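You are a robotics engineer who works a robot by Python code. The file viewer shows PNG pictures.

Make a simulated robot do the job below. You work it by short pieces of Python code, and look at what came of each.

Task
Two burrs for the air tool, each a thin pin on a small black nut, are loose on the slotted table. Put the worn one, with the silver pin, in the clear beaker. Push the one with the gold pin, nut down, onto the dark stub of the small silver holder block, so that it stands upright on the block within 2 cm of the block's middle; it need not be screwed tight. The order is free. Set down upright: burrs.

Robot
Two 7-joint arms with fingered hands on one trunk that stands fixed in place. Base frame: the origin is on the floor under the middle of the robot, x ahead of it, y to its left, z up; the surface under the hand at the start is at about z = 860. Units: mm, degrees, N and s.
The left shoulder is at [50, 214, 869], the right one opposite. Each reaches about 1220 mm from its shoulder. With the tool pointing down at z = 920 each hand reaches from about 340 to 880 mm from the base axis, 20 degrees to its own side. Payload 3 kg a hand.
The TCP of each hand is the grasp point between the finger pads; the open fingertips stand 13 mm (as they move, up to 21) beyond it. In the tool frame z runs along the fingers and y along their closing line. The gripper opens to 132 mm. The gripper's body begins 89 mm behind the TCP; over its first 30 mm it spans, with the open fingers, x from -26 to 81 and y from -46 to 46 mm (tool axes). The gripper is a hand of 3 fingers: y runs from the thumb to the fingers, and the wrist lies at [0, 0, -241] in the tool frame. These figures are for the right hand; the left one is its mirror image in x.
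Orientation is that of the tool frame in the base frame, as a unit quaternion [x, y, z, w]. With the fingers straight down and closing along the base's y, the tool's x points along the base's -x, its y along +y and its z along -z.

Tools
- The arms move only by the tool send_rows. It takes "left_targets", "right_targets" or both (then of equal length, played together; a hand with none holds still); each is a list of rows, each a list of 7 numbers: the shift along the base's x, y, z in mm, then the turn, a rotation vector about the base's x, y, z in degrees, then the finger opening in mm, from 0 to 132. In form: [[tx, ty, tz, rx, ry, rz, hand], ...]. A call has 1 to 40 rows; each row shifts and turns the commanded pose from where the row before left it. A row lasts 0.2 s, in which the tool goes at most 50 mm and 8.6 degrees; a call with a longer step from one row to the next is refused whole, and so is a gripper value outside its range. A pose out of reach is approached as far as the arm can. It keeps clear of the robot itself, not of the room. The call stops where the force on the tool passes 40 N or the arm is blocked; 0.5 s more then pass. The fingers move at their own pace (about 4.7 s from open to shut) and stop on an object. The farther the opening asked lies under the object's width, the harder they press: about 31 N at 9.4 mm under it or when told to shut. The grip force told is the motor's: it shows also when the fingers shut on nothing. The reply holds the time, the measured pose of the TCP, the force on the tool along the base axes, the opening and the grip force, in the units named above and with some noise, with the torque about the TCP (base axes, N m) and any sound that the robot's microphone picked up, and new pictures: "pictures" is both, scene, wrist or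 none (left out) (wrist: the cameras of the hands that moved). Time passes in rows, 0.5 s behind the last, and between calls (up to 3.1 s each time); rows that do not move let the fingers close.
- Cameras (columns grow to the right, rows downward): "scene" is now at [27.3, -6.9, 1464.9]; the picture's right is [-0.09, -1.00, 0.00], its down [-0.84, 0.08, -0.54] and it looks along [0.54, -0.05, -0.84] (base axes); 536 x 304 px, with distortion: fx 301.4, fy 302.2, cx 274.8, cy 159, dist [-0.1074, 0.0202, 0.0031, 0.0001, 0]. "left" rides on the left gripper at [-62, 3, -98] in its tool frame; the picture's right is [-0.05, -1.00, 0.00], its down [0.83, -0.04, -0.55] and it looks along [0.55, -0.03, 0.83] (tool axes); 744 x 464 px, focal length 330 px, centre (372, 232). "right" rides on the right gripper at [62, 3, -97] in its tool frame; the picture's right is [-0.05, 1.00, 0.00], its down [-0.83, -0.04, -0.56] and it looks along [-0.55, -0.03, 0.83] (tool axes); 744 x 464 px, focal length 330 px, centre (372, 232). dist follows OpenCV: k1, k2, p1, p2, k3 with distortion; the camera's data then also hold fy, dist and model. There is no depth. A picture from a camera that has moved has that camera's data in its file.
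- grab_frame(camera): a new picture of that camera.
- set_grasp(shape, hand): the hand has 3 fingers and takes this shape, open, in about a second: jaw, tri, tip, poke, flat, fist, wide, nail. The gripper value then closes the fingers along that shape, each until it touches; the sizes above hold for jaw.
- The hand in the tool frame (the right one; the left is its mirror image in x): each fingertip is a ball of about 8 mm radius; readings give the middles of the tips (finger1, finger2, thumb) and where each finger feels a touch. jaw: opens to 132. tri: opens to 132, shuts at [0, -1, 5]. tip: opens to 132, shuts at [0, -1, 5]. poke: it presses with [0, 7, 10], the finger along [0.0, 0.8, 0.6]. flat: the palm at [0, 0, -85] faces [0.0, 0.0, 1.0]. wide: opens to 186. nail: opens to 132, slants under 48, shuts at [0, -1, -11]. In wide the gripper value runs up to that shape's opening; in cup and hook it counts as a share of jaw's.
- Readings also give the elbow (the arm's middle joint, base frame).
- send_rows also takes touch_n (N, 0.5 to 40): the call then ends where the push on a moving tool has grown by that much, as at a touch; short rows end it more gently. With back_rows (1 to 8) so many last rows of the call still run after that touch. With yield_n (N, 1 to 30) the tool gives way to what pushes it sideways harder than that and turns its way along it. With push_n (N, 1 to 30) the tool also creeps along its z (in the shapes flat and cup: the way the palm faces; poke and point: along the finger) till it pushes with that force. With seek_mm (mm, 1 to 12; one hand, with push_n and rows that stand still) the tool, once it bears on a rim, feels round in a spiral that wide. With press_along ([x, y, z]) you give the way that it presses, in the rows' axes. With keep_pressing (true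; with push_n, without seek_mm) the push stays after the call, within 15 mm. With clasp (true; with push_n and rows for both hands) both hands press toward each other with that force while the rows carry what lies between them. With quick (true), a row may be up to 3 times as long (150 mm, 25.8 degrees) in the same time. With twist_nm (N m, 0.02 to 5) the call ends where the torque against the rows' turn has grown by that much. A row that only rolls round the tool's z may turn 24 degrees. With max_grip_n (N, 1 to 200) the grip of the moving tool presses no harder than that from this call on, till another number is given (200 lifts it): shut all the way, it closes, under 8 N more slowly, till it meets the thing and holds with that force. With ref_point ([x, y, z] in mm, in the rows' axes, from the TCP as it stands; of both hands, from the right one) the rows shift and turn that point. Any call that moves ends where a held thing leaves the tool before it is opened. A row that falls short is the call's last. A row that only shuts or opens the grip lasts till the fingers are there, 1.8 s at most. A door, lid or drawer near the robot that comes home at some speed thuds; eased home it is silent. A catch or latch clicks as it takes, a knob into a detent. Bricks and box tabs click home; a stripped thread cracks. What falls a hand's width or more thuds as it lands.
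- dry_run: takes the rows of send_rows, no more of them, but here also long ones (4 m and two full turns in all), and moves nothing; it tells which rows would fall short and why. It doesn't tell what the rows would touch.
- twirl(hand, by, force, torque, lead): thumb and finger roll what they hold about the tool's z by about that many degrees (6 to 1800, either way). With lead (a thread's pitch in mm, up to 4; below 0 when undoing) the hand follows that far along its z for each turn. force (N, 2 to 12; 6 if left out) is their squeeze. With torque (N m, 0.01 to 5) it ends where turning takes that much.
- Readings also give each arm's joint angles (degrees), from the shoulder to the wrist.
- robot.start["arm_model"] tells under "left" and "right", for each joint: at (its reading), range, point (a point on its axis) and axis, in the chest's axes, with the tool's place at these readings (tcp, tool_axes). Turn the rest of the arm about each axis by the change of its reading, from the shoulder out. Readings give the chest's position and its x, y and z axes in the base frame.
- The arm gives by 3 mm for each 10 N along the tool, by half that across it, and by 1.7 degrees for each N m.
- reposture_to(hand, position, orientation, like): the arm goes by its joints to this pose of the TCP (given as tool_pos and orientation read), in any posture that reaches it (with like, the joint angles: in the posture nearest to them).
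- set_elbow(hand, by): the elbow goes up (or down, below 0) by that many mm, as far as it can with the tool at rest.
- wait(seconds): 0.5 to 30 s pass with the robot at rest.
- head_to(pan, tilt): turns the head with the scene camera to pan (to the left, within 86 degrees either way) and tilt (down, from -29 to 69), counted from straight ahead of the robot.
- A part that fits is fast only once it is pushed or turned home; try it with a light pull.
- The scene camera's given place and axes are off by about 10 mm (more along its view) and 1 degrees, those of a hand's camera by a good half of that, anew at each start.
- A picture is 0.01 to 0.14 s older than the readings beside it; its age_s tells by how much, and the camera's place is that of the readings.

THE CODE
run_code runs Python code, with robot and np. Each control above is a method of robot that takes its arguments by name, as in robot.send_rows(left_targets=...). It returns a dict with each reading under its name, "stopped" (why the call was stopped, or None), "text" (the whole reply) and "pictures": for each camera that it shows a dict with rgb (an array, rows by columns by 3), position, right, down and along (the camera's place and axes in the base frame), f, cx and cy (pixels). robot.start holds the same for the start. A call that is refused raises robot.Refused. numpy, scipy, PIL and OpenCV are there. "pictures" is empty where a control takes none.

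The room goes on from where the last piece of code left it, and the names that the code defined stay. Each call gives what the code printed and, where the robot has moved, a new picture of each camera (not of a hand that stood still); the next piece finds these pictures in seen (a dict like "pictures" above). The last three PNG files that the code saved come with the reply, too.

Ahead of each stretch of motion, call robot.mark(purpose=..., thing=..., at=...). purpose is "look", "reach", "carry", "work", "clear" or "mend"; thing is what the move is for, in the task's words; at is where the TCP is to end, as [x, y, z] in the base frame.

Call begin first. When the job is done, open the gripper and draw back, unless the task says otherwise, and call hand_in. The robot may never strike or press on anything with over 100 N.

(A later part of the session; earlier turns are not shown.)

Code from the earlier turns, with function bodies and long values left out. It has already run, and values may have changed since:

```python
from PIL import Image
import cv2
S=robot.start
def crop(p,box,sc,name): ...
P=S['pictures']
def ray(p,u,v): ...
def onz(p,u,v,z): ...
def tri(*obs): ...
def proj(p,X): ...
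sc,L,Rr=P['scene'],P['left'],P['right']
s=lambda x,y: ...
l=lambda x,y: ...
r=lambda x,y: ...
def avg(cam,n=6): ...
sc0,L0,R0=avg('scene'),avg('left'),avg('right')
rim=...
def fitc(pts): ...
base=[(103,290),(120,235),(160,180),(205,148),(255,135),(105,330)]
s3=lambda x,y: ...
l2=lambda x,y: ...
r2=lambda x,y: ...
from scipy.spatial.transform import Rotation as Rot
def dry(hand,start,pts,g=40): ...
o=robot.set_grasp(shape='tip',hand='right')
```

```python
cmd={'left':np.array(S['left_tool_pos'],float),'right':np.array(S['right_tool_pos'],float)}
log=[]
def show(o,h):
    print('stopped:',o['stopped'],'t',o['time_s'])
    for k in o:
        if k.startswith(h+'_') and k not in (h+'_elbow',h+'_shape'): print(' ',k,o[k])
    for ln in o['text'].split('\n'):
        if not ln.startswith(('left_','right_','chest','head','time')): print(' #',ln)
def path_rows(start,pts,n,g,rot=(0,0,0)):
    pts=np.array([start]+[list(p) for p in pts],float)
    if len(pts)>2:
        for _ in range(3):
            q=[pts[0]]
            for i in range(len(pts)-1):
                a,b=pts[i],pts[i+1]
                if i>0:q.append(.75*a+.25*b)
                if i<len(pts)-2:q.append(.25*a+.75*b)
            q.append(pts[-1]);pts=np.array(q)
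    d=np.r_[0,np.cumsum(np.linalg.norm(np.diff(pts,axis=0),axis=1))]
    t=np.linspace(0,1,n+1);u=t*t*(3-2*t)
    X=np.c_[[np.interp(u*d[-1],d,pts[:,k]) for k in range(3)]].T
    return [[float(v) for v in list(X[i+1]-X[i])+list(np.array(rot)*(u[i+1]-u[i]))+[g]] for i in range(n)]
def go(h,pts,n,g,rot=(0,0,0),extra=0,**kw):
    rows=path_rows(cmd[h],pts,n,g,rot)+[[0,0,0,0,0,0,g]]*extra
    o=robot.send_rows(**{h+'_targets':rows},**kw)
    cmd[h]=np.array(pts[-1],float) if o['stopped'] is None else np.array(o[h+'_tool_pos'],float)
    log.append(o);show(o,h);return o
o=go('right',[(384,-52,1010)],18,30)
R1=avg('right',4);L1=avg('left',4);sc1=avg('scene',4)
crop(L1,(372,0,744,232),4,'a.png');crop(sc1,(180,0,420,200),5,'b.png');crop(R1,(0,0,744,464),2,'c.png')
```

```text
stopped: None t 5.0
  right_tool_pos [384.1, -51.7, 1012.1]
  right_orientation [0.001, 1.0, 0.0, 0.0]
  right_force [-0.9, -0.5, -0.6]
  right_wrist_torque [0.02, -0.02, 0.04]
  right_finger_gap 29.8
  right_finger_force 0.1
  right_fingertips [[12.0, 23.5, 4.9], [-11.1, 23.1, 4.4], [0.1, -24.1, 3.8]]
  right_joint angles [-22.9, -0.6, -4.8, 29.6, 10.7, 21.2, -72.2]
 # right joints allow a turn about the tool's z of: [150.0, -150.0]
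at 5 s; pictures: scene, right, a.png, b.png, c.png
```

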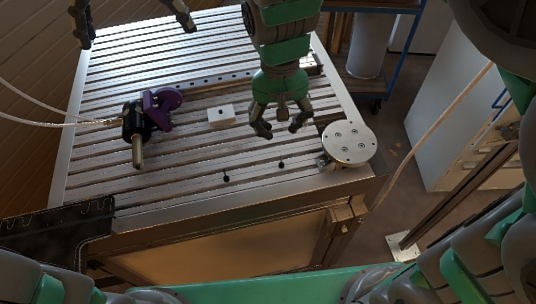

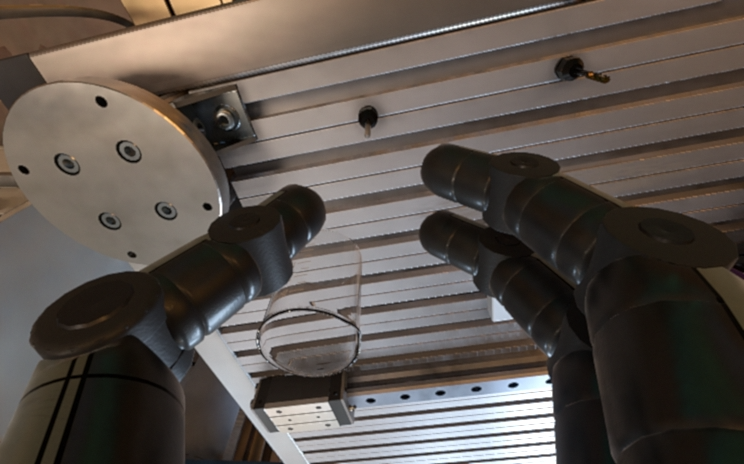

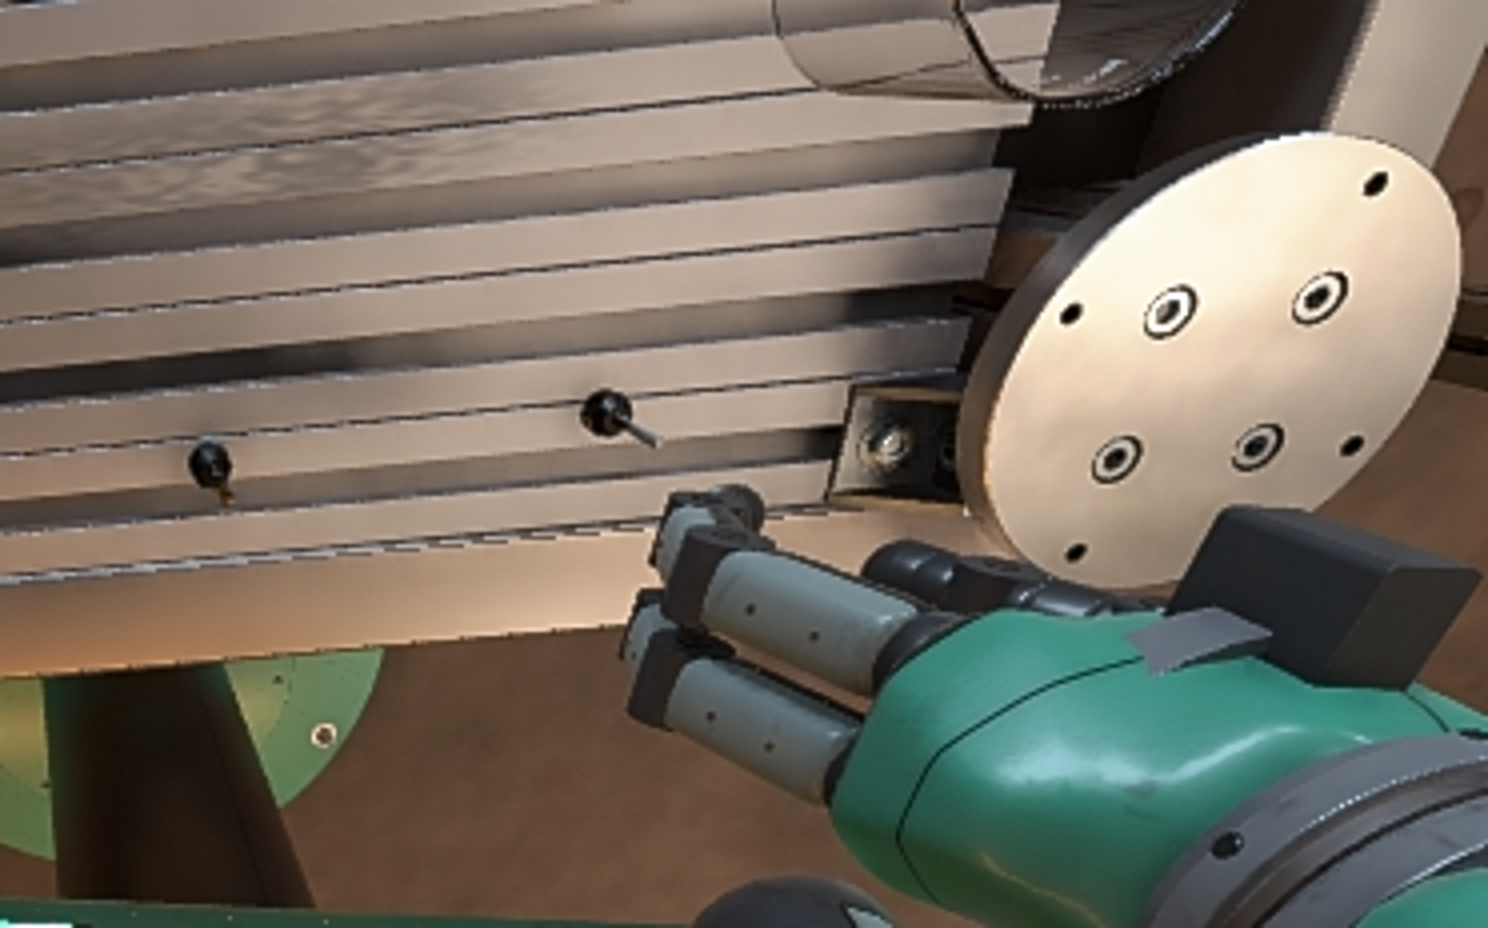

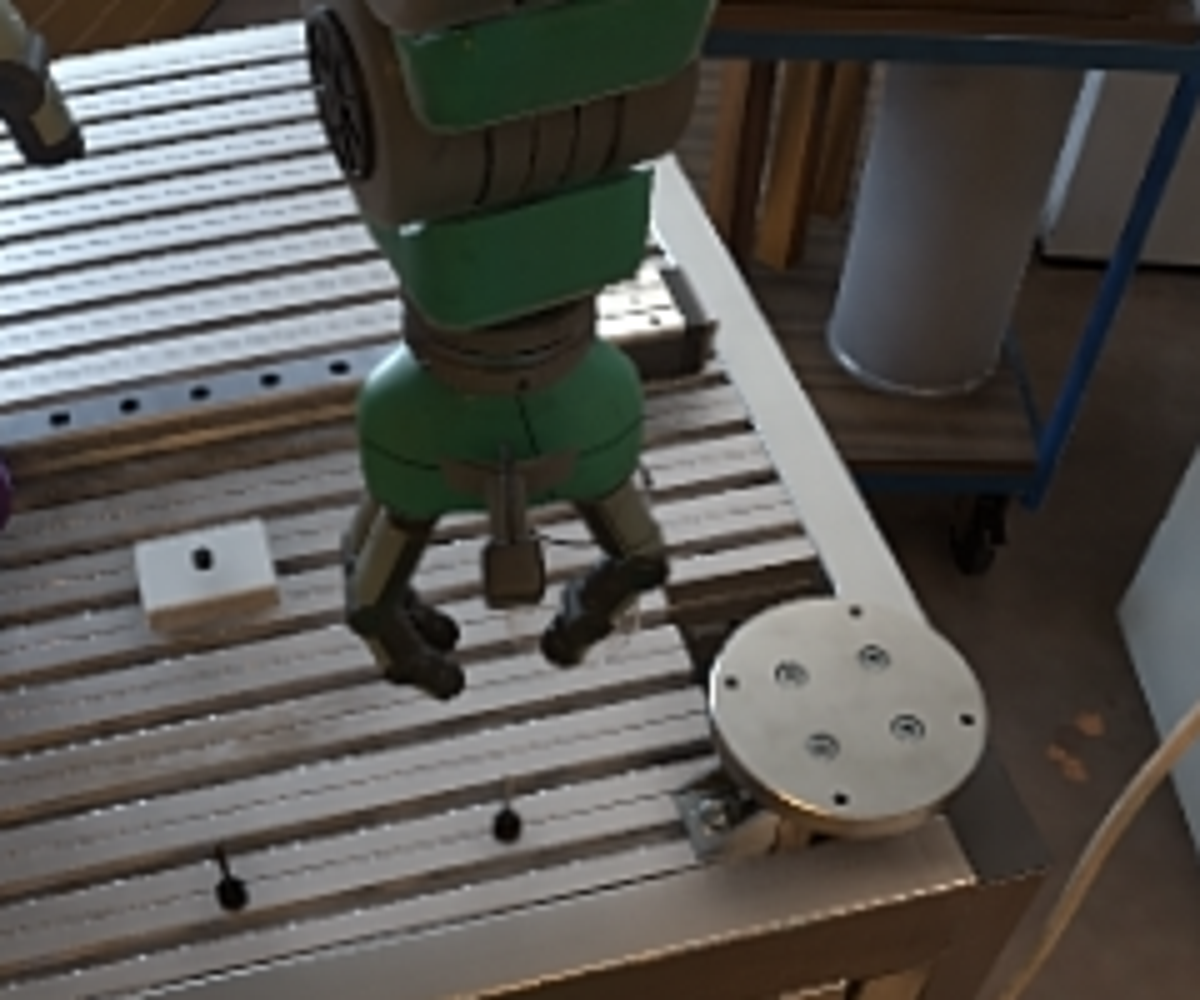

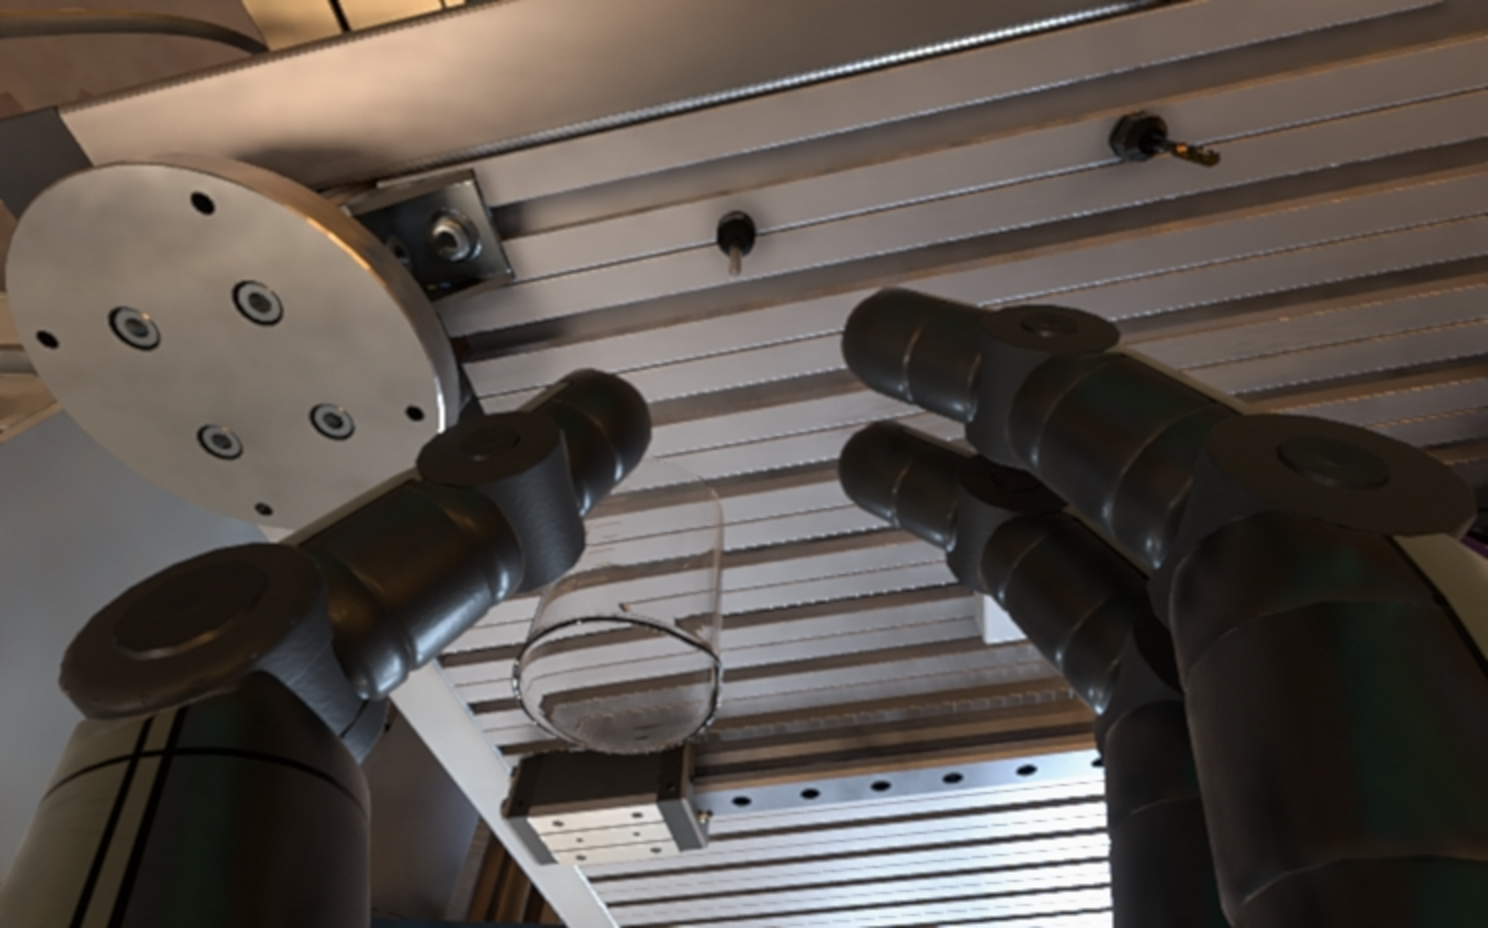

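```python
def cropg(p,box,sc,name,gamma=0.6,marks=(),grid=10):
    a=(255*(p['rgb']/255.)**gamma).astype(np.uint8)
    im=Image.fromarray(a).crop(box); im=np.array(im.resize((im.width*sc,im.height*sc),Image.BICUBIC))
    # pixel coordinate convention: pixel i covers [i,i+1)
    if grid:
        for x in range((box[0]//grid+1)*grid,box[2],grid):
            X=(x-box[0])*sc;cv2.line(im,(X,0),(X,8),(255,255,0),1);cv2.putText(im,str(x),(X-12,20),0,0.35,(255,255,0),1)
        for y in range((box[1]//grid+1)*grid,box[3],grid):
            Y=(y-box[1])*sc;cv2.line(im,(0,Y),(8,Y),(255,255,0),1);cv2.putText(im,str(y),(10,Y+4),0,0.35,(255,255,0),1)
    for m in marks:
        cv2.circle(im,(int(round((m[0]-box[0])*sc)),int(round((m[1]-box[1])*sc))),1,(0,255,0),-1)
    if name: Image.fromarray(im).save(name)
    return im
a=cropg(R1,(345,95,395,145),14,None);b=cropg(R1,(548,45,618,95),14,None)
Image.fromarray(np.hstack([a,b])).save('a.png')
cropg(R1,(190,130,580,310),4,'b.png',grid=20)
a=cropg(R0,(90,180,190,280),6,None);b=cropg(R0,(555,125,675,275),4,None)
Image.fromarray(np.hstack([a,b])).save('c.png')
```

```text
at 5 s; pictures: a.png, b.png, c.png
```

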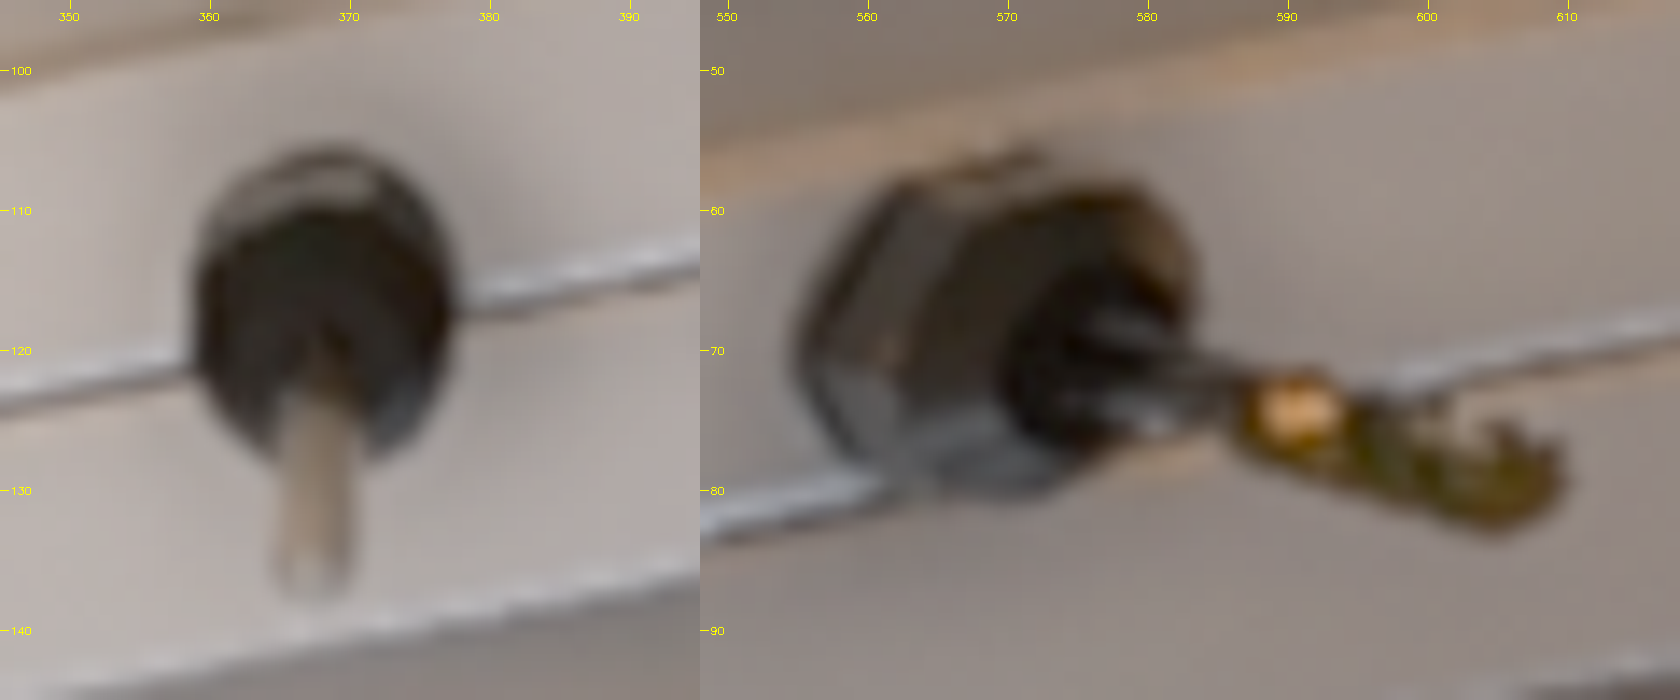

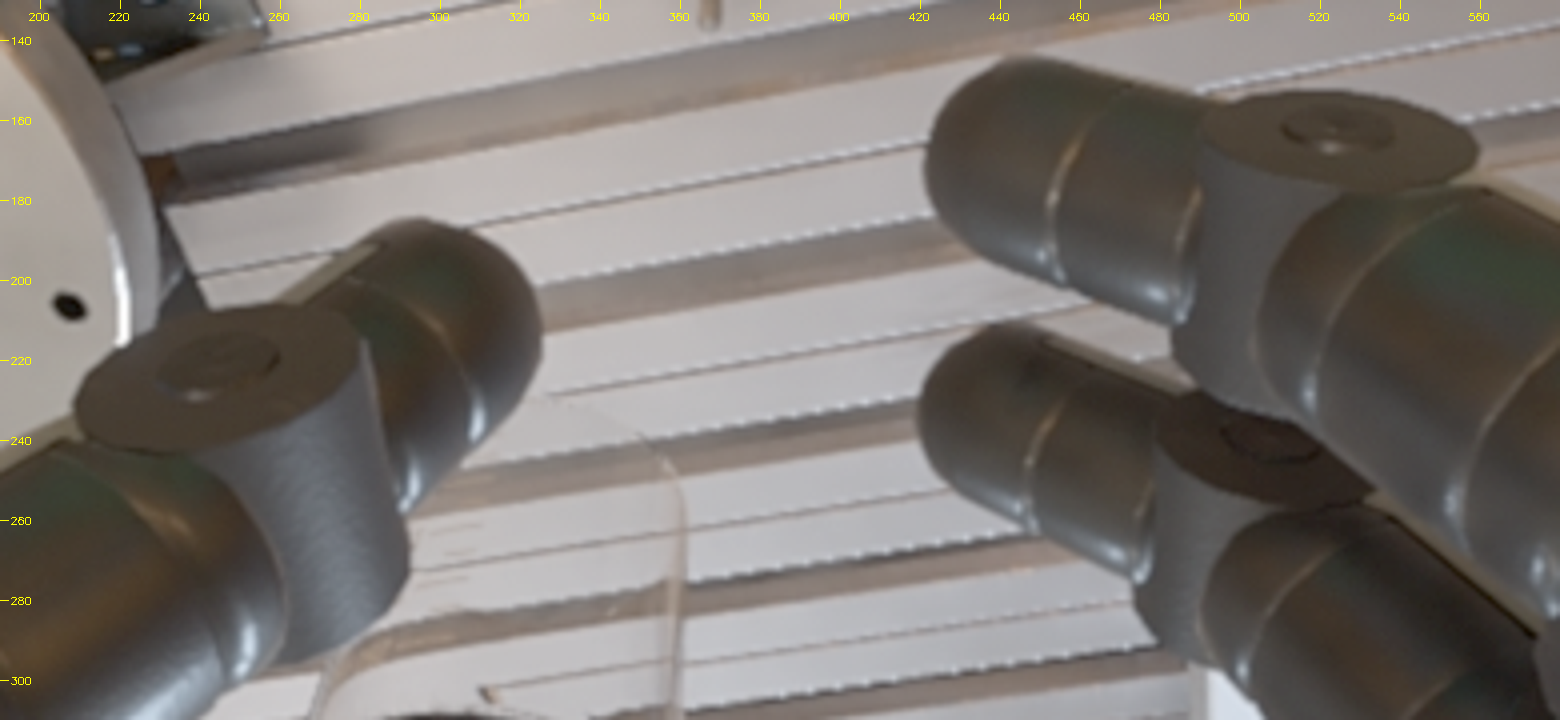

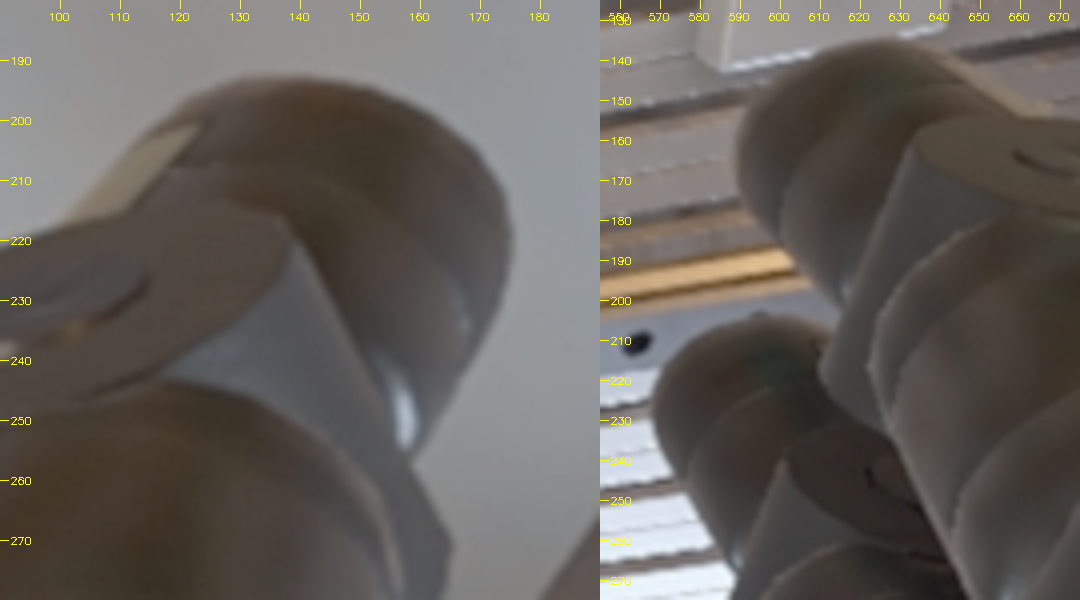

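```python
from scipy.optimize import least_squares
def blob(p,u,v,rad):
    g=p['rgb'].astype(float).mean(2)
    for _ in range(3):
        yy,xx=np.mgrid[int(v-rad-2):int(v+rad+3),int(u-rad-2):int(u+rad+3)]
        ok=(yy>=0)&(xx>=0)&(yy<g.shape[0])&(xx<g.shape[1]);yy,xx=yy[ok],xx[ok]
        m=(xx+.5-u)**2+(yy+.5-v)**2<=rad*rad;G=g[yy[m],xx[m]]
        w=np.clip(np.percentile(G,75)*0.9-G,0,None);u=(w*(xx[m]+.5)).sum()/w.sum();v=(w*(yy[m]+.5)).sum()/w.sum()
    return u,v
def tag(p,cam):
    p['cam']=cam
    if cam!='scene':
        o=p.get('o')
        p['tp']=np.array(o[cam+'_tool_pos']);p['tR']=Rot.from_quat(o[cam+'_orientation']).as_matrix();p['tips']=np.array(o[cam+'_fingertips'])
    return p
R0['o']=S;L0['o']=S;R1['o']=o;L1['o']=o
for p,c in((R0,'right'),(R1,'right'),(L0,'left'),(L1,'left'),(sc0,'scene'),(sc1,'scene')):tag(p,c)
OBS=[]
def add(n,p,u,v,rad=0,w=1):
    if rad:u,v=blob(p,u,v,rad)
    OBS.append((n,p,u,v,w))
add('h1',sc0,326,136.6,2.5);add('h2',sc0,351,122.3,2.2);add('h3',sc0,348.3,159.7,2.5);add('h4',sc0,373.3,144,2.5)
add('h1',L0,640,78.5,5);add('h2',L0,716,46,5.5);add('h3',L0,641,138,4.5);add('h4',L0,710,111.5,4.5)
add('h1',R0,425,9,5.5);add('h2',R0,359,54.5,5.5)
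add('h1',R1,207.5,206.5,7);add('h2',R1,131.5,254.5,6);add('h3',R1,101.5,101.5,9);add('h4',R1,24,170,8)
for n,a,b,c,d in [('b1',(338.3,135),(664,77.7),(395.5,13),(166,210.5)),('b2',(354.7,131.3),(702,74.2),(355,22),(110,220.5)),('b3',(344.5,149.3),(651,114.7),None,(129,151)),('b4',(361.5,145.6),(686.3,111.3),None,(67.3,164))]:
    add(n,sc0,*a,w=.6);add(n,L0,*b,w=.6);add(n,R1,*d,w=.6)
    if c:add(n,R0,*c,w=.6)
for i,(a,b,c) in enumerate([((275,68.5),(480.5,224.5),(370.5,400.5)),((261.5,71),(508,220),(405,396.5)),((247.7,73.4),(536,215.3),(440.5,393)),((234,76),(564.5,210.7),(476,389))]):
    add('r%d'%i,sc0,*a,rad=2.6);add('r%d'%i,R0,*b,rad=5.5);add('r%d'%i,R1,*c,rad=6)
add('stip',R1,367.4,135.5,w=.6);add('stip',L0,390+1022/7,70+286/7,w=.6)
add('gtip',R1,606,79.3,w=.6);add('gtip',L0,390+272/7,70+384/7,w=.6)
add('snut',R1,368.1,117.3,w=.6);add('snut',L0,390+936/7,70+232/7,w=.6);add('snut',sc0,180+608/6,60+630/6,w=.6)
add('gnut',R1,569,68.7,w=.6);add('gnut',L0,390+242/7,70+322/7,w=.6);add('gnut',sc0,180+278/6,60+712/6,w=.6)
add('stub',sc0,180+243/6,60+310/6,rad=4);add('stub',R0,619,119.4,rad=9)
SIL=[]
def sil(p,i,box,k,pts):
    for x,y in pts:SIL.append((p,i,box[0]+x/k,box[1]+y/k))
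sil(R1,2,(190,130),4,[(420,218),(480,233),(520,268),(540,310),(540,350),(525,385)])
sil(R1,0,(190,130),4,[(1030,56),(990,66),(950,98),(928,140),(924,170),(935,210),(965,245)])
sil(R1,1,(190,130),4,[(1005,320),(965,335),(935,368),(918,410),(925,450),(950,487)])
sil(R0,2,(90,180),6,[(280,76),(360,86),(430,115),(485,165),(512,230),(500,300),(200,92)])
sil(R0,0,(555-150,125),4,[(880,38),(820,52),(770,88),(740,130),(735,170),(750,208)])
sil(R0,1,(555-150,125),4,[(760,313),(710,326),(670,362),(652,410),(662,448)])
CAL={c:np.zeros(6) for c in('scene','left','right')}
def cor(p,cal=None):
    e=(cal or CAL)[p['cam']];M=np.c_[p['right'],p['down'],p['along']]
    q=dict(p);q['position']=p['position']+M@e[:3];M=M@Rot.from_rotvec(np.radians(e[3:])).as_matrix()
    q['right'],q['down'],q['along']=M.T;return q
def bundle(verbose=True):
    global CAL,PT,RAD
    names=sorted({b[0] for b in OBS})
    x0=np.r_[np.zeros(18),8.2,9,np.concatenate([tri(*[(b[1],b[2],b[3]) for b in OBS if b[0]==n])[0] for n in names])]
    def un(x):return {c:x[6*i:6*i+6] for i,c in enumerate(('scene','left','right'))},x[18:20],{n:x[20+3*i:23+3*i] for i,n in enumerate(names)}
    def res(x):
        cal,rad,pt=un(x);cc={};out=[]
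        def C(p):
            if id(p) not in cc:cc[id(p)]=cor(p,cal)
            return cc[id(p)]
        for n,p,u,v,w in OBS:out+=list((proj(C(p),pt[n])-[u,v])*w/0.35)
        for p,i,u,v in SIL:
            oo,d=ray(C(p),u,v);c=p['tp']+p['tR']@p['tips'][i]-oo
            out.append((np.linalg.norm(np.cross(c,d))-rad[int(i==2)])/0.3)
        out+=list(cal['scene']/[7,7,12,.8,.8,.8])+list(cal['left']/[4,4,6,.5,.5,.5])+list(cal['right']/[4,4,6,.5,.5,.5])
        return np.array(out)
    f=least_squares(res,x0,loss='soft_l1');CAL,RAD,PT=un(f.x);rs=res(f.x)
    sd=np.sqrt(np.diag(np.linalg.inv(f.jac.T@f.jac)))
    print({k:v.round(2) for k,v in CAL.items()},RAD,'rms',np.sqrt((rs**2).mean()))
    for i,n in enumerate(names):print(n,PT[n].round(1),sd[20+3*i:23+3*i].round(1),[tuple((rs[2*j:2*j+2]*.35/b[4]).round(1).tolist()) for j,b in enumerate(OBS) if b[0]==n] if verbose else '')
    print((rs[2*len(OBS):-18]*.3).round(1))
bundle()
```

```text
{'scene': array([ 4.6 ,  4.89, -5.74,  0.65, -0.47,  1.06]), 'left': array([ 2.23, -3.81, -5.21,  0.38, -0.14,  0.14]), 'right': array([ 0.88,  3.26, 11.19,  0.23,  0.21,  0.38])} [7.44586155 9.31319423] rms 0.9105668616904425
b1 [ 433.2 -192.   909.4] [0.8 0.6 0.9] [(-0.1, 0.3), (0.4, 0.3), (0.2, -0.1), (-0.0, 0.1)]
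b2 [ 438.7 -233.1  909.7] [0.9 0.7 0.9] [(0.0, 0.6), (-0.3, 0.5), (-0.0, 0.3), (-0.1, 0.4)]
b3 [ 391.8 -197.8  909.3] [0.8 1.1 1.5] [(0.2, 0.2), (-0.1, 0.1), (0.0, 0.1)]
b4 [ 397.7 -239.4  909.2] [0.9 1.3 1.5] [(0.3, 0.2), (0.1, 0.3), (0.1, 0.1)]
gnut [367.5  74.7 872.1] [0.5 0.9 1.8] [(-0.0, 0.1), (-0.2, 0.2), (0.2, -0.0)]
gtip [367.4  74.2 912.1] [0.5 1.  1.6] [(0.1, -0.1), (0.2, -0.3)]
h1 [ 431.5 -162.9  910.5] [0.7 0.5 0.7] [(-0.1, -0.0), (0.0, -0.1), (0.0, -0.1), (-0.0, -0.0)]
h2 [ 467.7 -231.1  910.2] [0.9 0.6 0.7] [(-0.1, 0.1), (0.0, -0.1), (0.0, -0.1), (-0.0, 0.0)]
h3 [ 363.2 -198.9  910.8] [0.7 0.9 1.2] [(0.0, -0.2), (-0.0, -0.1), (0.0, -0.1)]
h4 [ 399.4 -267.4  910.1] [0.9 1.1 1.1] [(-0.0, -0.1), (-0.0, -0.1), (-0.0, -0.0)]
r0 [700.4 -70.6 894.1] [1.1 1.  1.1] [(-0.0, -0.0), (0.2, 0.1), (-0.1, -0.1)]
r1 [694.7 -31.3 894.5] [1.1 1.  1.1] [(-0.0, -0.0), (0.1, 0.1), (-0.1, -0.1)]
r2 [689.4   8.1 894.6] [1.1 1.  1.1] [(-0.1, -0.1), (0.1, 0.0), (-0.1, -0.1)]
r3 [683.9  47.5 894.8] [1.1 1.  1.2] [(-0.0, -0.1), (0.1, 0.0), (-0.1, -0.1)]
snut [390.2 -54.  871.2] [0.7 0.5 1.8] [(-0.0, 0.1), (-0.2, 0.1), (0.2, 0.1)]
stip [390.1 -54.1 911.3] [0.7 0.4 1.7] [(0.1, -0.1), (0.3, -0.1)]
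stub [559.5  85.9 886.6] [0.9 1.3 1.7] [(0.0, 0.0), (0.0, 0.0)]
[-0.4 -0.7 -0.7 -0.5 -0.5 -0.6 -0.1 -0.2 -0.2  0.   0.2  0.4  0.7  0.2
 -0.3 -0.7 -0.2  0.   0.6  0.4  0.4  0.5  0.6  0.5  0.1  0.4  0.2 -0.2
 -0.7 -0.5 -0.4 -0.1  1.5  1.2  0.5  0.2 -0.2]
at 5 s; pictures: none, as the robot has not moved
```

```python
def ontool(p,u,v,x):
    oo,d=ray(cor(p),u,v);oo=p['tR'].T@(oo-p['tp']);d=p['tR'].T@d
    return (oo+d*(x-oo[0])/d[0]).round(1)
for hw in (9,10,11,12):
    print(hw,'thumb DIP',ontool(R1,245,222,hw),'PIP',ontool(R1,95,306,hw+1),'f1 DIP',ontool(R1,524.5,163,12+hw-1),'PIP',ontool(R1,666,233,12+hw),'f2 DIP',ontool(R1,508,239,-11.3+hw-1))
sc5=lambda x,y:(180+x/5,y/5)
q=dict(sc1);q['tR']=R1['tR'];q['tp']=R1['tp']
for n,xy,x in [('f1 tip',(447,680),12),('f2 tip',(441,633),-11),('th tip',(563,645),0),('f1 PIP outer',(349,610),12),('th PIP outer',(669,570),0),('f1 DIP outer',(388,680),12),('th DIP outer',(612,630),0)]:
    print(n,ontool(q,*sc5(*xy),x))
def ring(p,c,z,r,n=40):
    q=cor(p);return [proj(q,[c[0]+r*np.cos(t),c[1]+r*np.sin(t),z]) for t in np.linspace(0,2*np.pi,n,endpoint=False)]
def model(p,c):return ring(p,c,861,7.2)+ring(p,c,876,6.3)+ring(p,c,882,3.6,20)+ring(p,c,911.5,1.5,10)
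a=cropg(R1,(345,95,395,145),14,None,marks=model(R1,PT['stip']));b=cropg(R1,(548,45,618,95),14,None,marks=model(R1,PT['gtip']))
Image.fromarray(np.hstack([a,b])).save('a.png')
```

```text
9 thumb DIP [  9.  -33.1 -15.9] PIP [ 10.  -51.8 -45.7] f1 DIP [ 20.   38.9 -12.7] PIP [ 21.   48.2 -46.2] f2 DIP [ -3.3  39.  -12.2]
10 thumb DIP [ 10.  -32.3 -17.6] PIP [ 11.  -50.5 -46.7] f1 DIP [ 21.   37.8 -15. ] PIP [ 22.   46.8 -47.6] f2 DIP [ -2.3  38.3 -13.6]
11 thumb DIP [ 11.  -31.4 -19.3] PIP [ 12.  -49.3 -47.8] f1 DIP [ 22.   36.7 -17.4] PIP [ 23.   45.3 -48.9] f2 DIP [ -1.3  37.7 -14.9]
12 thumb DIP [ 12.  -30.6 -21. ] PIP [ 13.  -48.  -48.8] f1 DIP [ 23.   35.6 -19.7] PIP [ 24.   43.9 -50.3] f2 DIP [ -0.3  37.  -16.3]
f1 tip [12.  23.4  2.9]
f2 tip [-11.   23.7   2.5]
th tip [  0.  -22.9   2.8]
f1 PIP outer [ 12.   57.1 -43. ]
th PIP outer [  0.  -61.2 -36. ]
f1 DIP outer [12.  45.9 -0.4]
th DIP outer [  0.  -41.8  -3.8]
at 5 s; pictures: a.png
```

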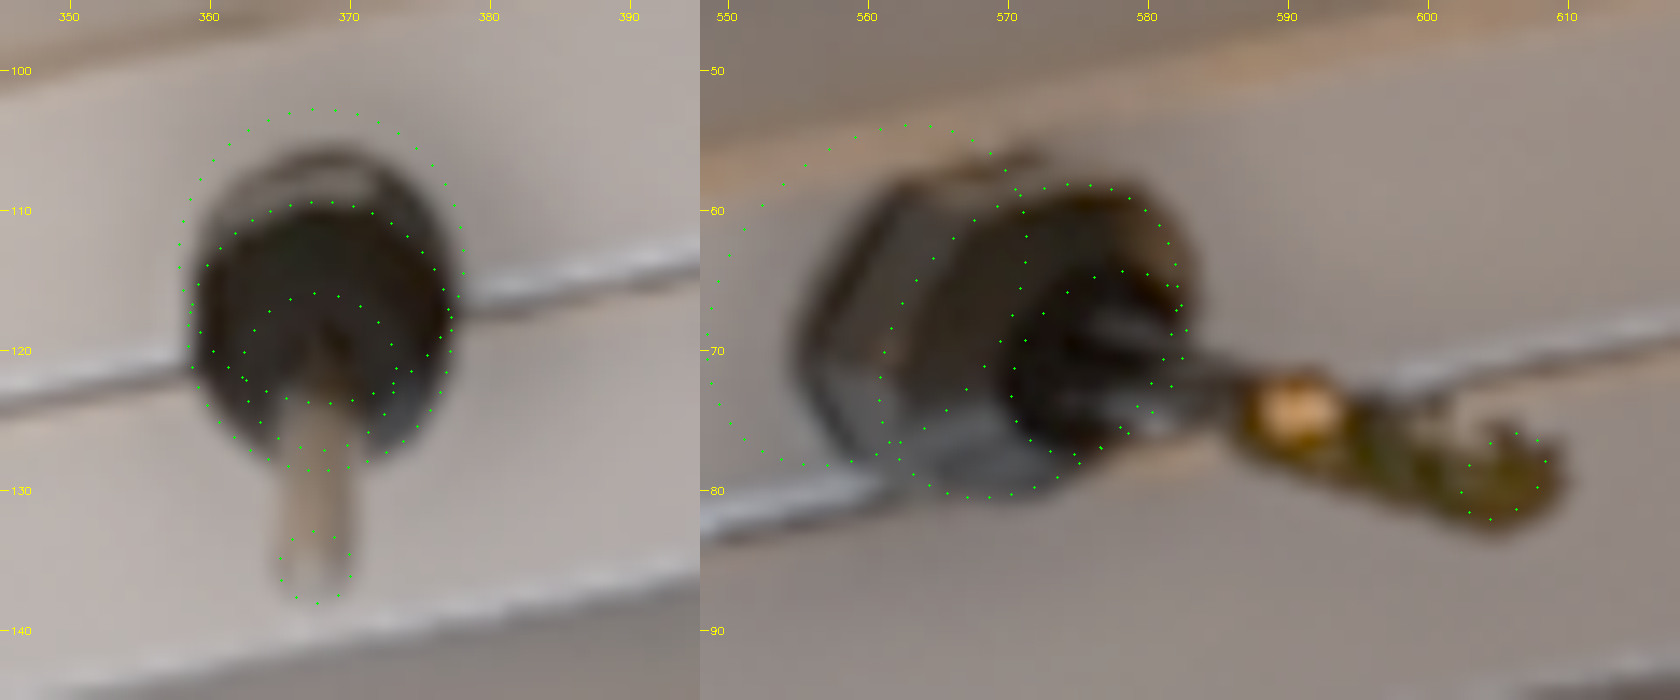

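```python
print(o['pictures'].keys())
for p in (P['right'],R0,R1,seen['right']):print(p['position'],p['right'],p['along'])
print([f['pictures']['right']['position'] for f in R1['reads']], R1['reads'][0].keys())
a=cropg(R1,(160,70,300,230),5,None,grid=20);b=cropg(L0,(560,0,660,145),5,None,grid=20)
b=np.vstack([b,np.zeros((a.shape[0]-b.shape[0],b.shape[1],3),np.uint8)])
Image.fromarray(np.hstack([a,b])).save('a.png')
cropg(R0,(340,0,480,140),6,'b.png',grid=20)
cropg(sc0,(290,100,360,180),10,'c.png',grid=10)
```

```text
dict_keys([])
[ 423.4 -218.3 1312. ] [ 5.330e-02  9.985e-01 -6.000e-04] [ 0.5544 -0.0301 -0.8317]
[ 423.4 -218.3 1312. ] [ 5.330e-02  9.985e-01 -6.000e-04] [ 0.5544 -0.0301 -0.8317]
[ 322.2  -49.5 1109.5] [ 0.0535  0.9985 -0.0016] [ 0.5554 -0.0311 -0.831 ]
[ 322.2  -49.5 1109.5] [ 0.0535  0.9985 -0.0016] [ 0.5554 -0.0311 -0.831 ]
[array([ 322.2,  -49.5, 1109.5]), array([ 322.2,  -49.5, 1109.5]), array([ 322.2,  -49.5, 1109.5]), array([ 322.2,  -49.5, 1109.5])] dict_keys(['stopped', 'text', 'taken', 'pictures'])
at 5 s; pictures: a.png, b.png, c.png
```

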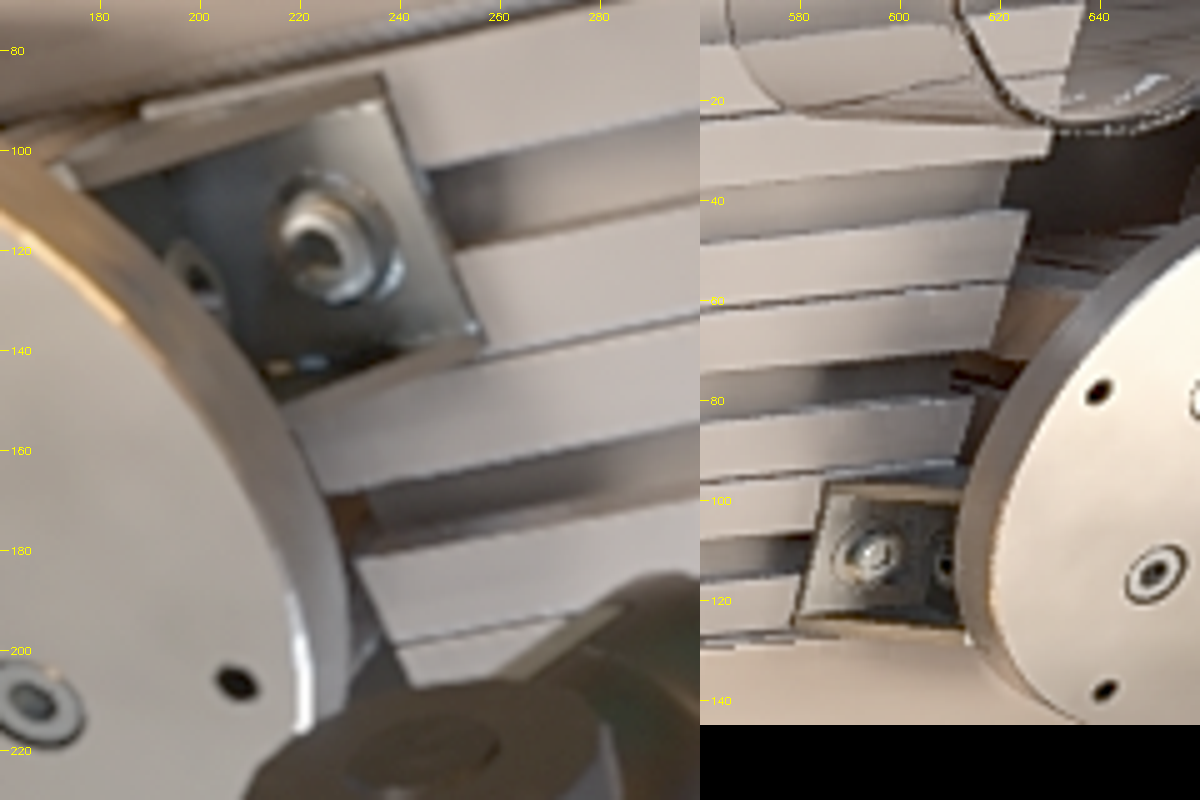

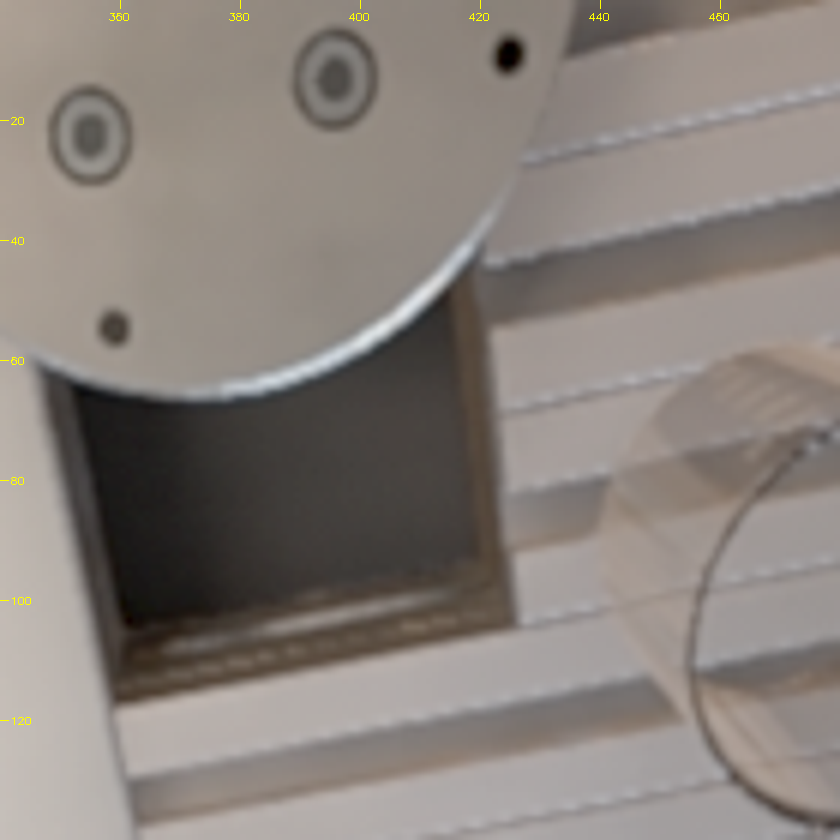

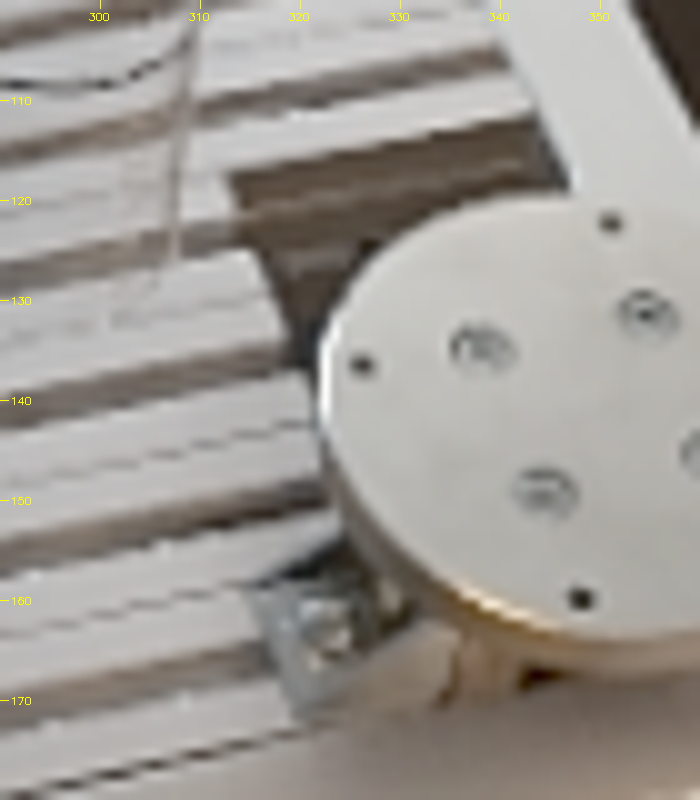

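```python
add('t1',R1,231.2,181.4,w=.6);add('t1',L0,618,69.8,w=.6)
add('t2',R0,426.2,104.8,w=.6);add('t2',sc0,312.7,117.3,w=.6)
add('t3',L0,626,41.8,w=.6);add('t3',sc0,320.5,137,w=.5)
add('t4',R1,238.6,199.3,w=.6);add('t4',L0,622,56,w=.6)
bundle(False)
keep=list(SIL);SIL[:]=[x for x in keep if x[0] is R1];bundle(False)
SIL[:]=[];
try:bundle(False)
except Exception as e:print(e);print({k:v.round(2) for k,v in CAL.items()},{k:v.round(1) for k,v in PT.items()})
SIL[:]=keep
```

```text
{'scene': array([ 4.69,  4.91, -5.63,  0.65, -0.48,  1.06]), 'left': array([ 2.29, -3.82, -5.46,  0.38, -0.17,  0.14]), 'right': array([ 0.88,  3.27, 11.19,  0.23,  0.21,  0.38])} [7.44663918 9.31214409] rms 0.8720884147329191
b1 [ 433.2 -192.   909.4] [0.8 0.6 0.9] 
b2 [ 438.7 -233.1  909.7] [0.9 0.7 0.9] 
b3 [ 391.8 -197.8  909.4] [0.8 1.1 1.5] 
b4 [ 397.7 -239.3  909.3] [0.9 1.3 1.5] 
gnut [367.5  74.8 872. ] [0.5 0.9 1.8] 
gtip [367.4  74.3 912. ] [0.5 1.  1.6] 
h1 [ 431.5 -162.9  910.5] [0.7 0.5 0.7] 
h2 [ 467.7 -231.1  910.2] [0.9 0.6 0.7] 
h3 [ 363.2 -198.8  910.9] [0.7 0.9 1.2] 
h4 [ 399.4 -267.3  910.2] [0.9 1.1 1.1] 
r0 [700.4 -70.6 894.1] [1.1 1.  1.1] 
r1 [694.7 -31.3 894.5] [1.1 1.  1.1] 
r2 [689.3   8.1 894.6] [1.1 1.  1.1] 
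r3 [683.9  47.5 894.8] [1.1 1.  1.2] 
snut [390.2 -54.  871.2] [0.7 0.5 1.8] 
stip [390.1 -54.1 911.3] [0.7 0.4 1.7] 
stub [559.5  85.9 886.5] [0.9 1.3 1.7] 
t1 [ 434.8 -164.6  864.1] [1.  1.  1.8] 
t2 [ 532.9 -151.8  864.6] [1.4 1.  3.2] 
t3 [ 465.5 -160.4  864.5] [1.1 1.7 2.6] 
t4 [ 450.3 -162.7  864.6] [1.  1.  1.7] 
[-0.4 -0.7 -0.7 -0.5 -0.5 -0.6 -0.1 -0.2 -0.2  0.   0.3  0.4  0.7  0.2
 -0.3 -0.7 -0.2  0.   0.6  0.4  0.4  0.5  0.6  0.5  0.1  0.4  0.2 -0.2
 -0.7 -0.5 -0.4 -0.1  1.5  1.2  0.5  0.2 -0.2]
{'scene': array([ 5.28,  5.13, -4.43,  0.63, -0.55,  1.06]), 'left': array([ 2.57, -4.4 , -4.36,  0.38, -0.19,  0.09]), 'right': array([ 0.79,  2.78, 12.26,  0.24,  0.29,  0.38])} [7.6025296  9.00314633] rms 0.4594700996346867
b1 [ 433.3 -191.7  908.3] [1.2 0.7 1.2] 
b2 [ 438.8 -232.8  908.5] [1.3 0.8 1.2] 
b3 [ 392.  -197.5  908.3] [1.2 1.1 1.7] 
b4 [ 397.9 -239.   908.1] [1.3 1.4 1.7] 
gnut [367.6  74.8 871.1] [0.7 1.  2. ] 
gtip [367.5  74.3 911.1] [0.7 1.  1.8] 
h1 [ 431.6 -162.6  909.5] [1.  0.6 1.1] 
h2 [ 467.8 -230.8  909. ] [1.3 0.7 1.1] 
h3 [ 363.4 -198.5  909.8] [1.1 0.9 1.5] 
h4 [ 399.6 -267.   909. ] [1.4 1.1 1.3] 
r0 [700.4 -70.2 893. ] [1.2 1.6 1.6] 
r1 [694.7 -30.9 893.4] [1.2 1.6 1.7] 
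r2 [689.3   8.5 893.6] [1.2 1.5 1.7] 
r3 [683.8  47.9 893.8] [1.2 1.5 1.8] 
snut [390.4 -53.8 870.2] [0.9 0.6 2. ] 
stip [390.3 -54.  910.2] [0.8 0.5 1.9] 
stub [559.3  86.2 885.8] [1.  1.5 2.1] 
t1 [ 434.9 -164.3  863. ] [1.3 1.1 2. ] 
t2 [ 533.  -151.4  863.5] [1.6 1.3 3.4] 
t3 [ 465.6 -160.   863.4] [1.3 1.8 2.7] 
t4 [ 450.4 -162.4  863.5] [1.3 1.1 1.9] 
[ 0.2  0.1 -0.   0.  -0.1 -0.3 -0.1 -0.1 -0.1  0.   0.2  0.2  0.3  0.5
  0.  -0.5 -0.3 -0.3  0.1]
Singular matrix
{'scene': array([  3.92,   6.73, -10.69,   0.5 ,  -0.48,   1.17]), 'left': array([ 0.96,  0.33, -4.83,  0.11, -0.23,  0.26]), 'right': array([2.17, 0.1 , 5.7 , 0.38, 0.14, 0.47])} {'b1': array([ 426.7, -190.4,  912.3]), 'b2': array([ 432.1, -231.5,  912.5]), 'b3': array([ 385.3, -196.1,  912.3]), 'b4': array([ 391.1, -237.6,  912.2]), 'gnut': array([361.5,  76.1, 875. ]), 'gtip': array([361.5,  75.6, 915. ]), 'h1': array([ 425. , -161.4,  913.4]), 'h2': array([ 461. , -229.6,  912.8]), 'h3': array([ 356.8, -197.1,  913.8]), 'h4': array([ 392.7, -265.6,  913.1]), 'r0': array([694. , -69.6, 896.1]), 'r1': array([688.4, -30.4, 896.5]), 'r2': array([683.1,   9.1, 896.6]), 'r3': array([677.7,  48.4, 896.9]), 'snut': array([383.9, -52.5, 874.2]), 'stip': array([384. , -52.6, 914.1]), 'stub': array([553.3,  86.9, 889.3]), 't1': array([ 428.1, -163. ,  867.1]), 't2': array([ 526.3, -150.4,  867.1]), 't3': array([ 458.8, -158.8,  867.3]), 't4': array([ 443.6, -161.1,  867.5])}
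at 5 s; pictures: none, as the robot has not moved
```

```python
bundle(False)
robot.mark(purpose="reach",thing="worn burr with the silver pin",at=[396.5,-54,910])
o=go('right',[(396.4,-54.3,932)],9,14)
def snap(cam,o,n=4):
    p=avg(cam,n);p['o']=o;return tag(p,cam)
R2=snap('right',o);L2=snap('left',o);sc2=snap('scene',o)
cropg(R2,(0,0,744,464),2,'a.png',gamma=.8,grid=50)
cropg(R2,(280,120,480,280),7,'b.png',marks=[proj(cor(R2),PT['stip'])])
a=cropg(L2,(490,70,590,150),7,None);b=cropg(sc2,(235,110,335,190),7,None)
Image.fromarray(np.hstack([a,b])).save('c.png')
```

```text
{'scene': array([ 4.69,  4.91, -5.63,  0.65, -0.48,  1.06]), 'left': array([ 2.29, -3.82, -5.46,  0.38, -0.17,  0.14]), 'right': array([ 0.88,  3.27, 11.19,  0.23,  0.21,  0.38])} [7.44663918 9.31214409] rms 0.8720884147329191
b1 [ 433.2 -192.   909.4] [0.8 0.6 0.9] 
b2 [ 438.7 -233.1  909.7] [0.9 0.7 0.9] 
b3 [ 391.8 -197.8  909.4] [0.8 1.1 1.5] 
b4 [ 397.7 -239.3  909.3] [0.9 1.3 1.5] 
gnut [367.5  74.8 872. ] [0.5 0.9 1.8] 
gtip [367.4  74.3 912. ] [0.5 1.  1.6] 
h1 [ 431.5 -162.9  910.5] [0.7 0.5 0.7] 
h2 [ 467.7 -231.1  910.2] [0.9 0.6 0.7] 
h3 [ 363.2 -198.8  910.9] [0.7 0.9 1.2] 
h4 [ 399.4 -267.3  910.2] [0.9 1.1 1.1] 
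r0 [700.4 -70.6 894.1] [1.1 1.  1.1] 
r1 [694.7 -31.3 894.5] [1.1 1.  1.1] 
r2 [689.3   8.1 894.6] [1.1 1.  1.1] 
r3 [683.9  47.5 894.8] [1.1 1.  1.2] 
snut [390.2 -54.  871.2] [0.7 0.5 1.8] 
stip [390.1 -54.1 911.3] [0.7 0.4 1.7] 
stub [559.5  85.9 886.5] [0.9 1.3 1.7] 
t1 [ 434.8 -164.6  864.1] [1.  1.  1.8] 
t2 [ 532.9 -151.8  864.6] [1.4 1.  3.2] 
t3 [ 465.5 -160.4  864.5] [1.1 1.7 2.6] 
t4 [ 450.3 -162.7  864.6] [1.  1.  1.7] 
[-0.4 -0.7 -0.7 -0.5 -0.5 -0.6 -0.1 -0.2 -0.2  0.   0.3  0.4  0.7  0.2
 -0.3 -0.7 -0.2  0.   0.6  0.4  0.4  0.5  0.6  0.5  0.1  0.4  0.2 -0.2
 -0.7 -0.5 -0.4 -0.1  1.5  1.2  0.5  0.2 -0.2]
stopped: None t 7.2
  right_tool_pos [396.6, -54.2, 931.3]
  right_orientation [0.001, 1.0, 0.0, 0.0]
  right_force [0.1, -0.4, -0.1]
  right_wrist_torque [-0.01, -0.01, 0.01]
  right_finger_gap 15.3
  right_finger_force 0.0
  right_fingertips [[11.7, 14.5, 4.7], [-12.4, 15.7, 5.0], [-0.4, -16.2, 3.8]]
  right_joint angles [-23.4, 1.6, -3.7, 31.9, 9.8, 16.0, -72.6]
 # right joints allow a turn about the tool's z of: [280.0, -150.0]
at 7 s; pictures: scene, right, a.png, b.png, c.png
```

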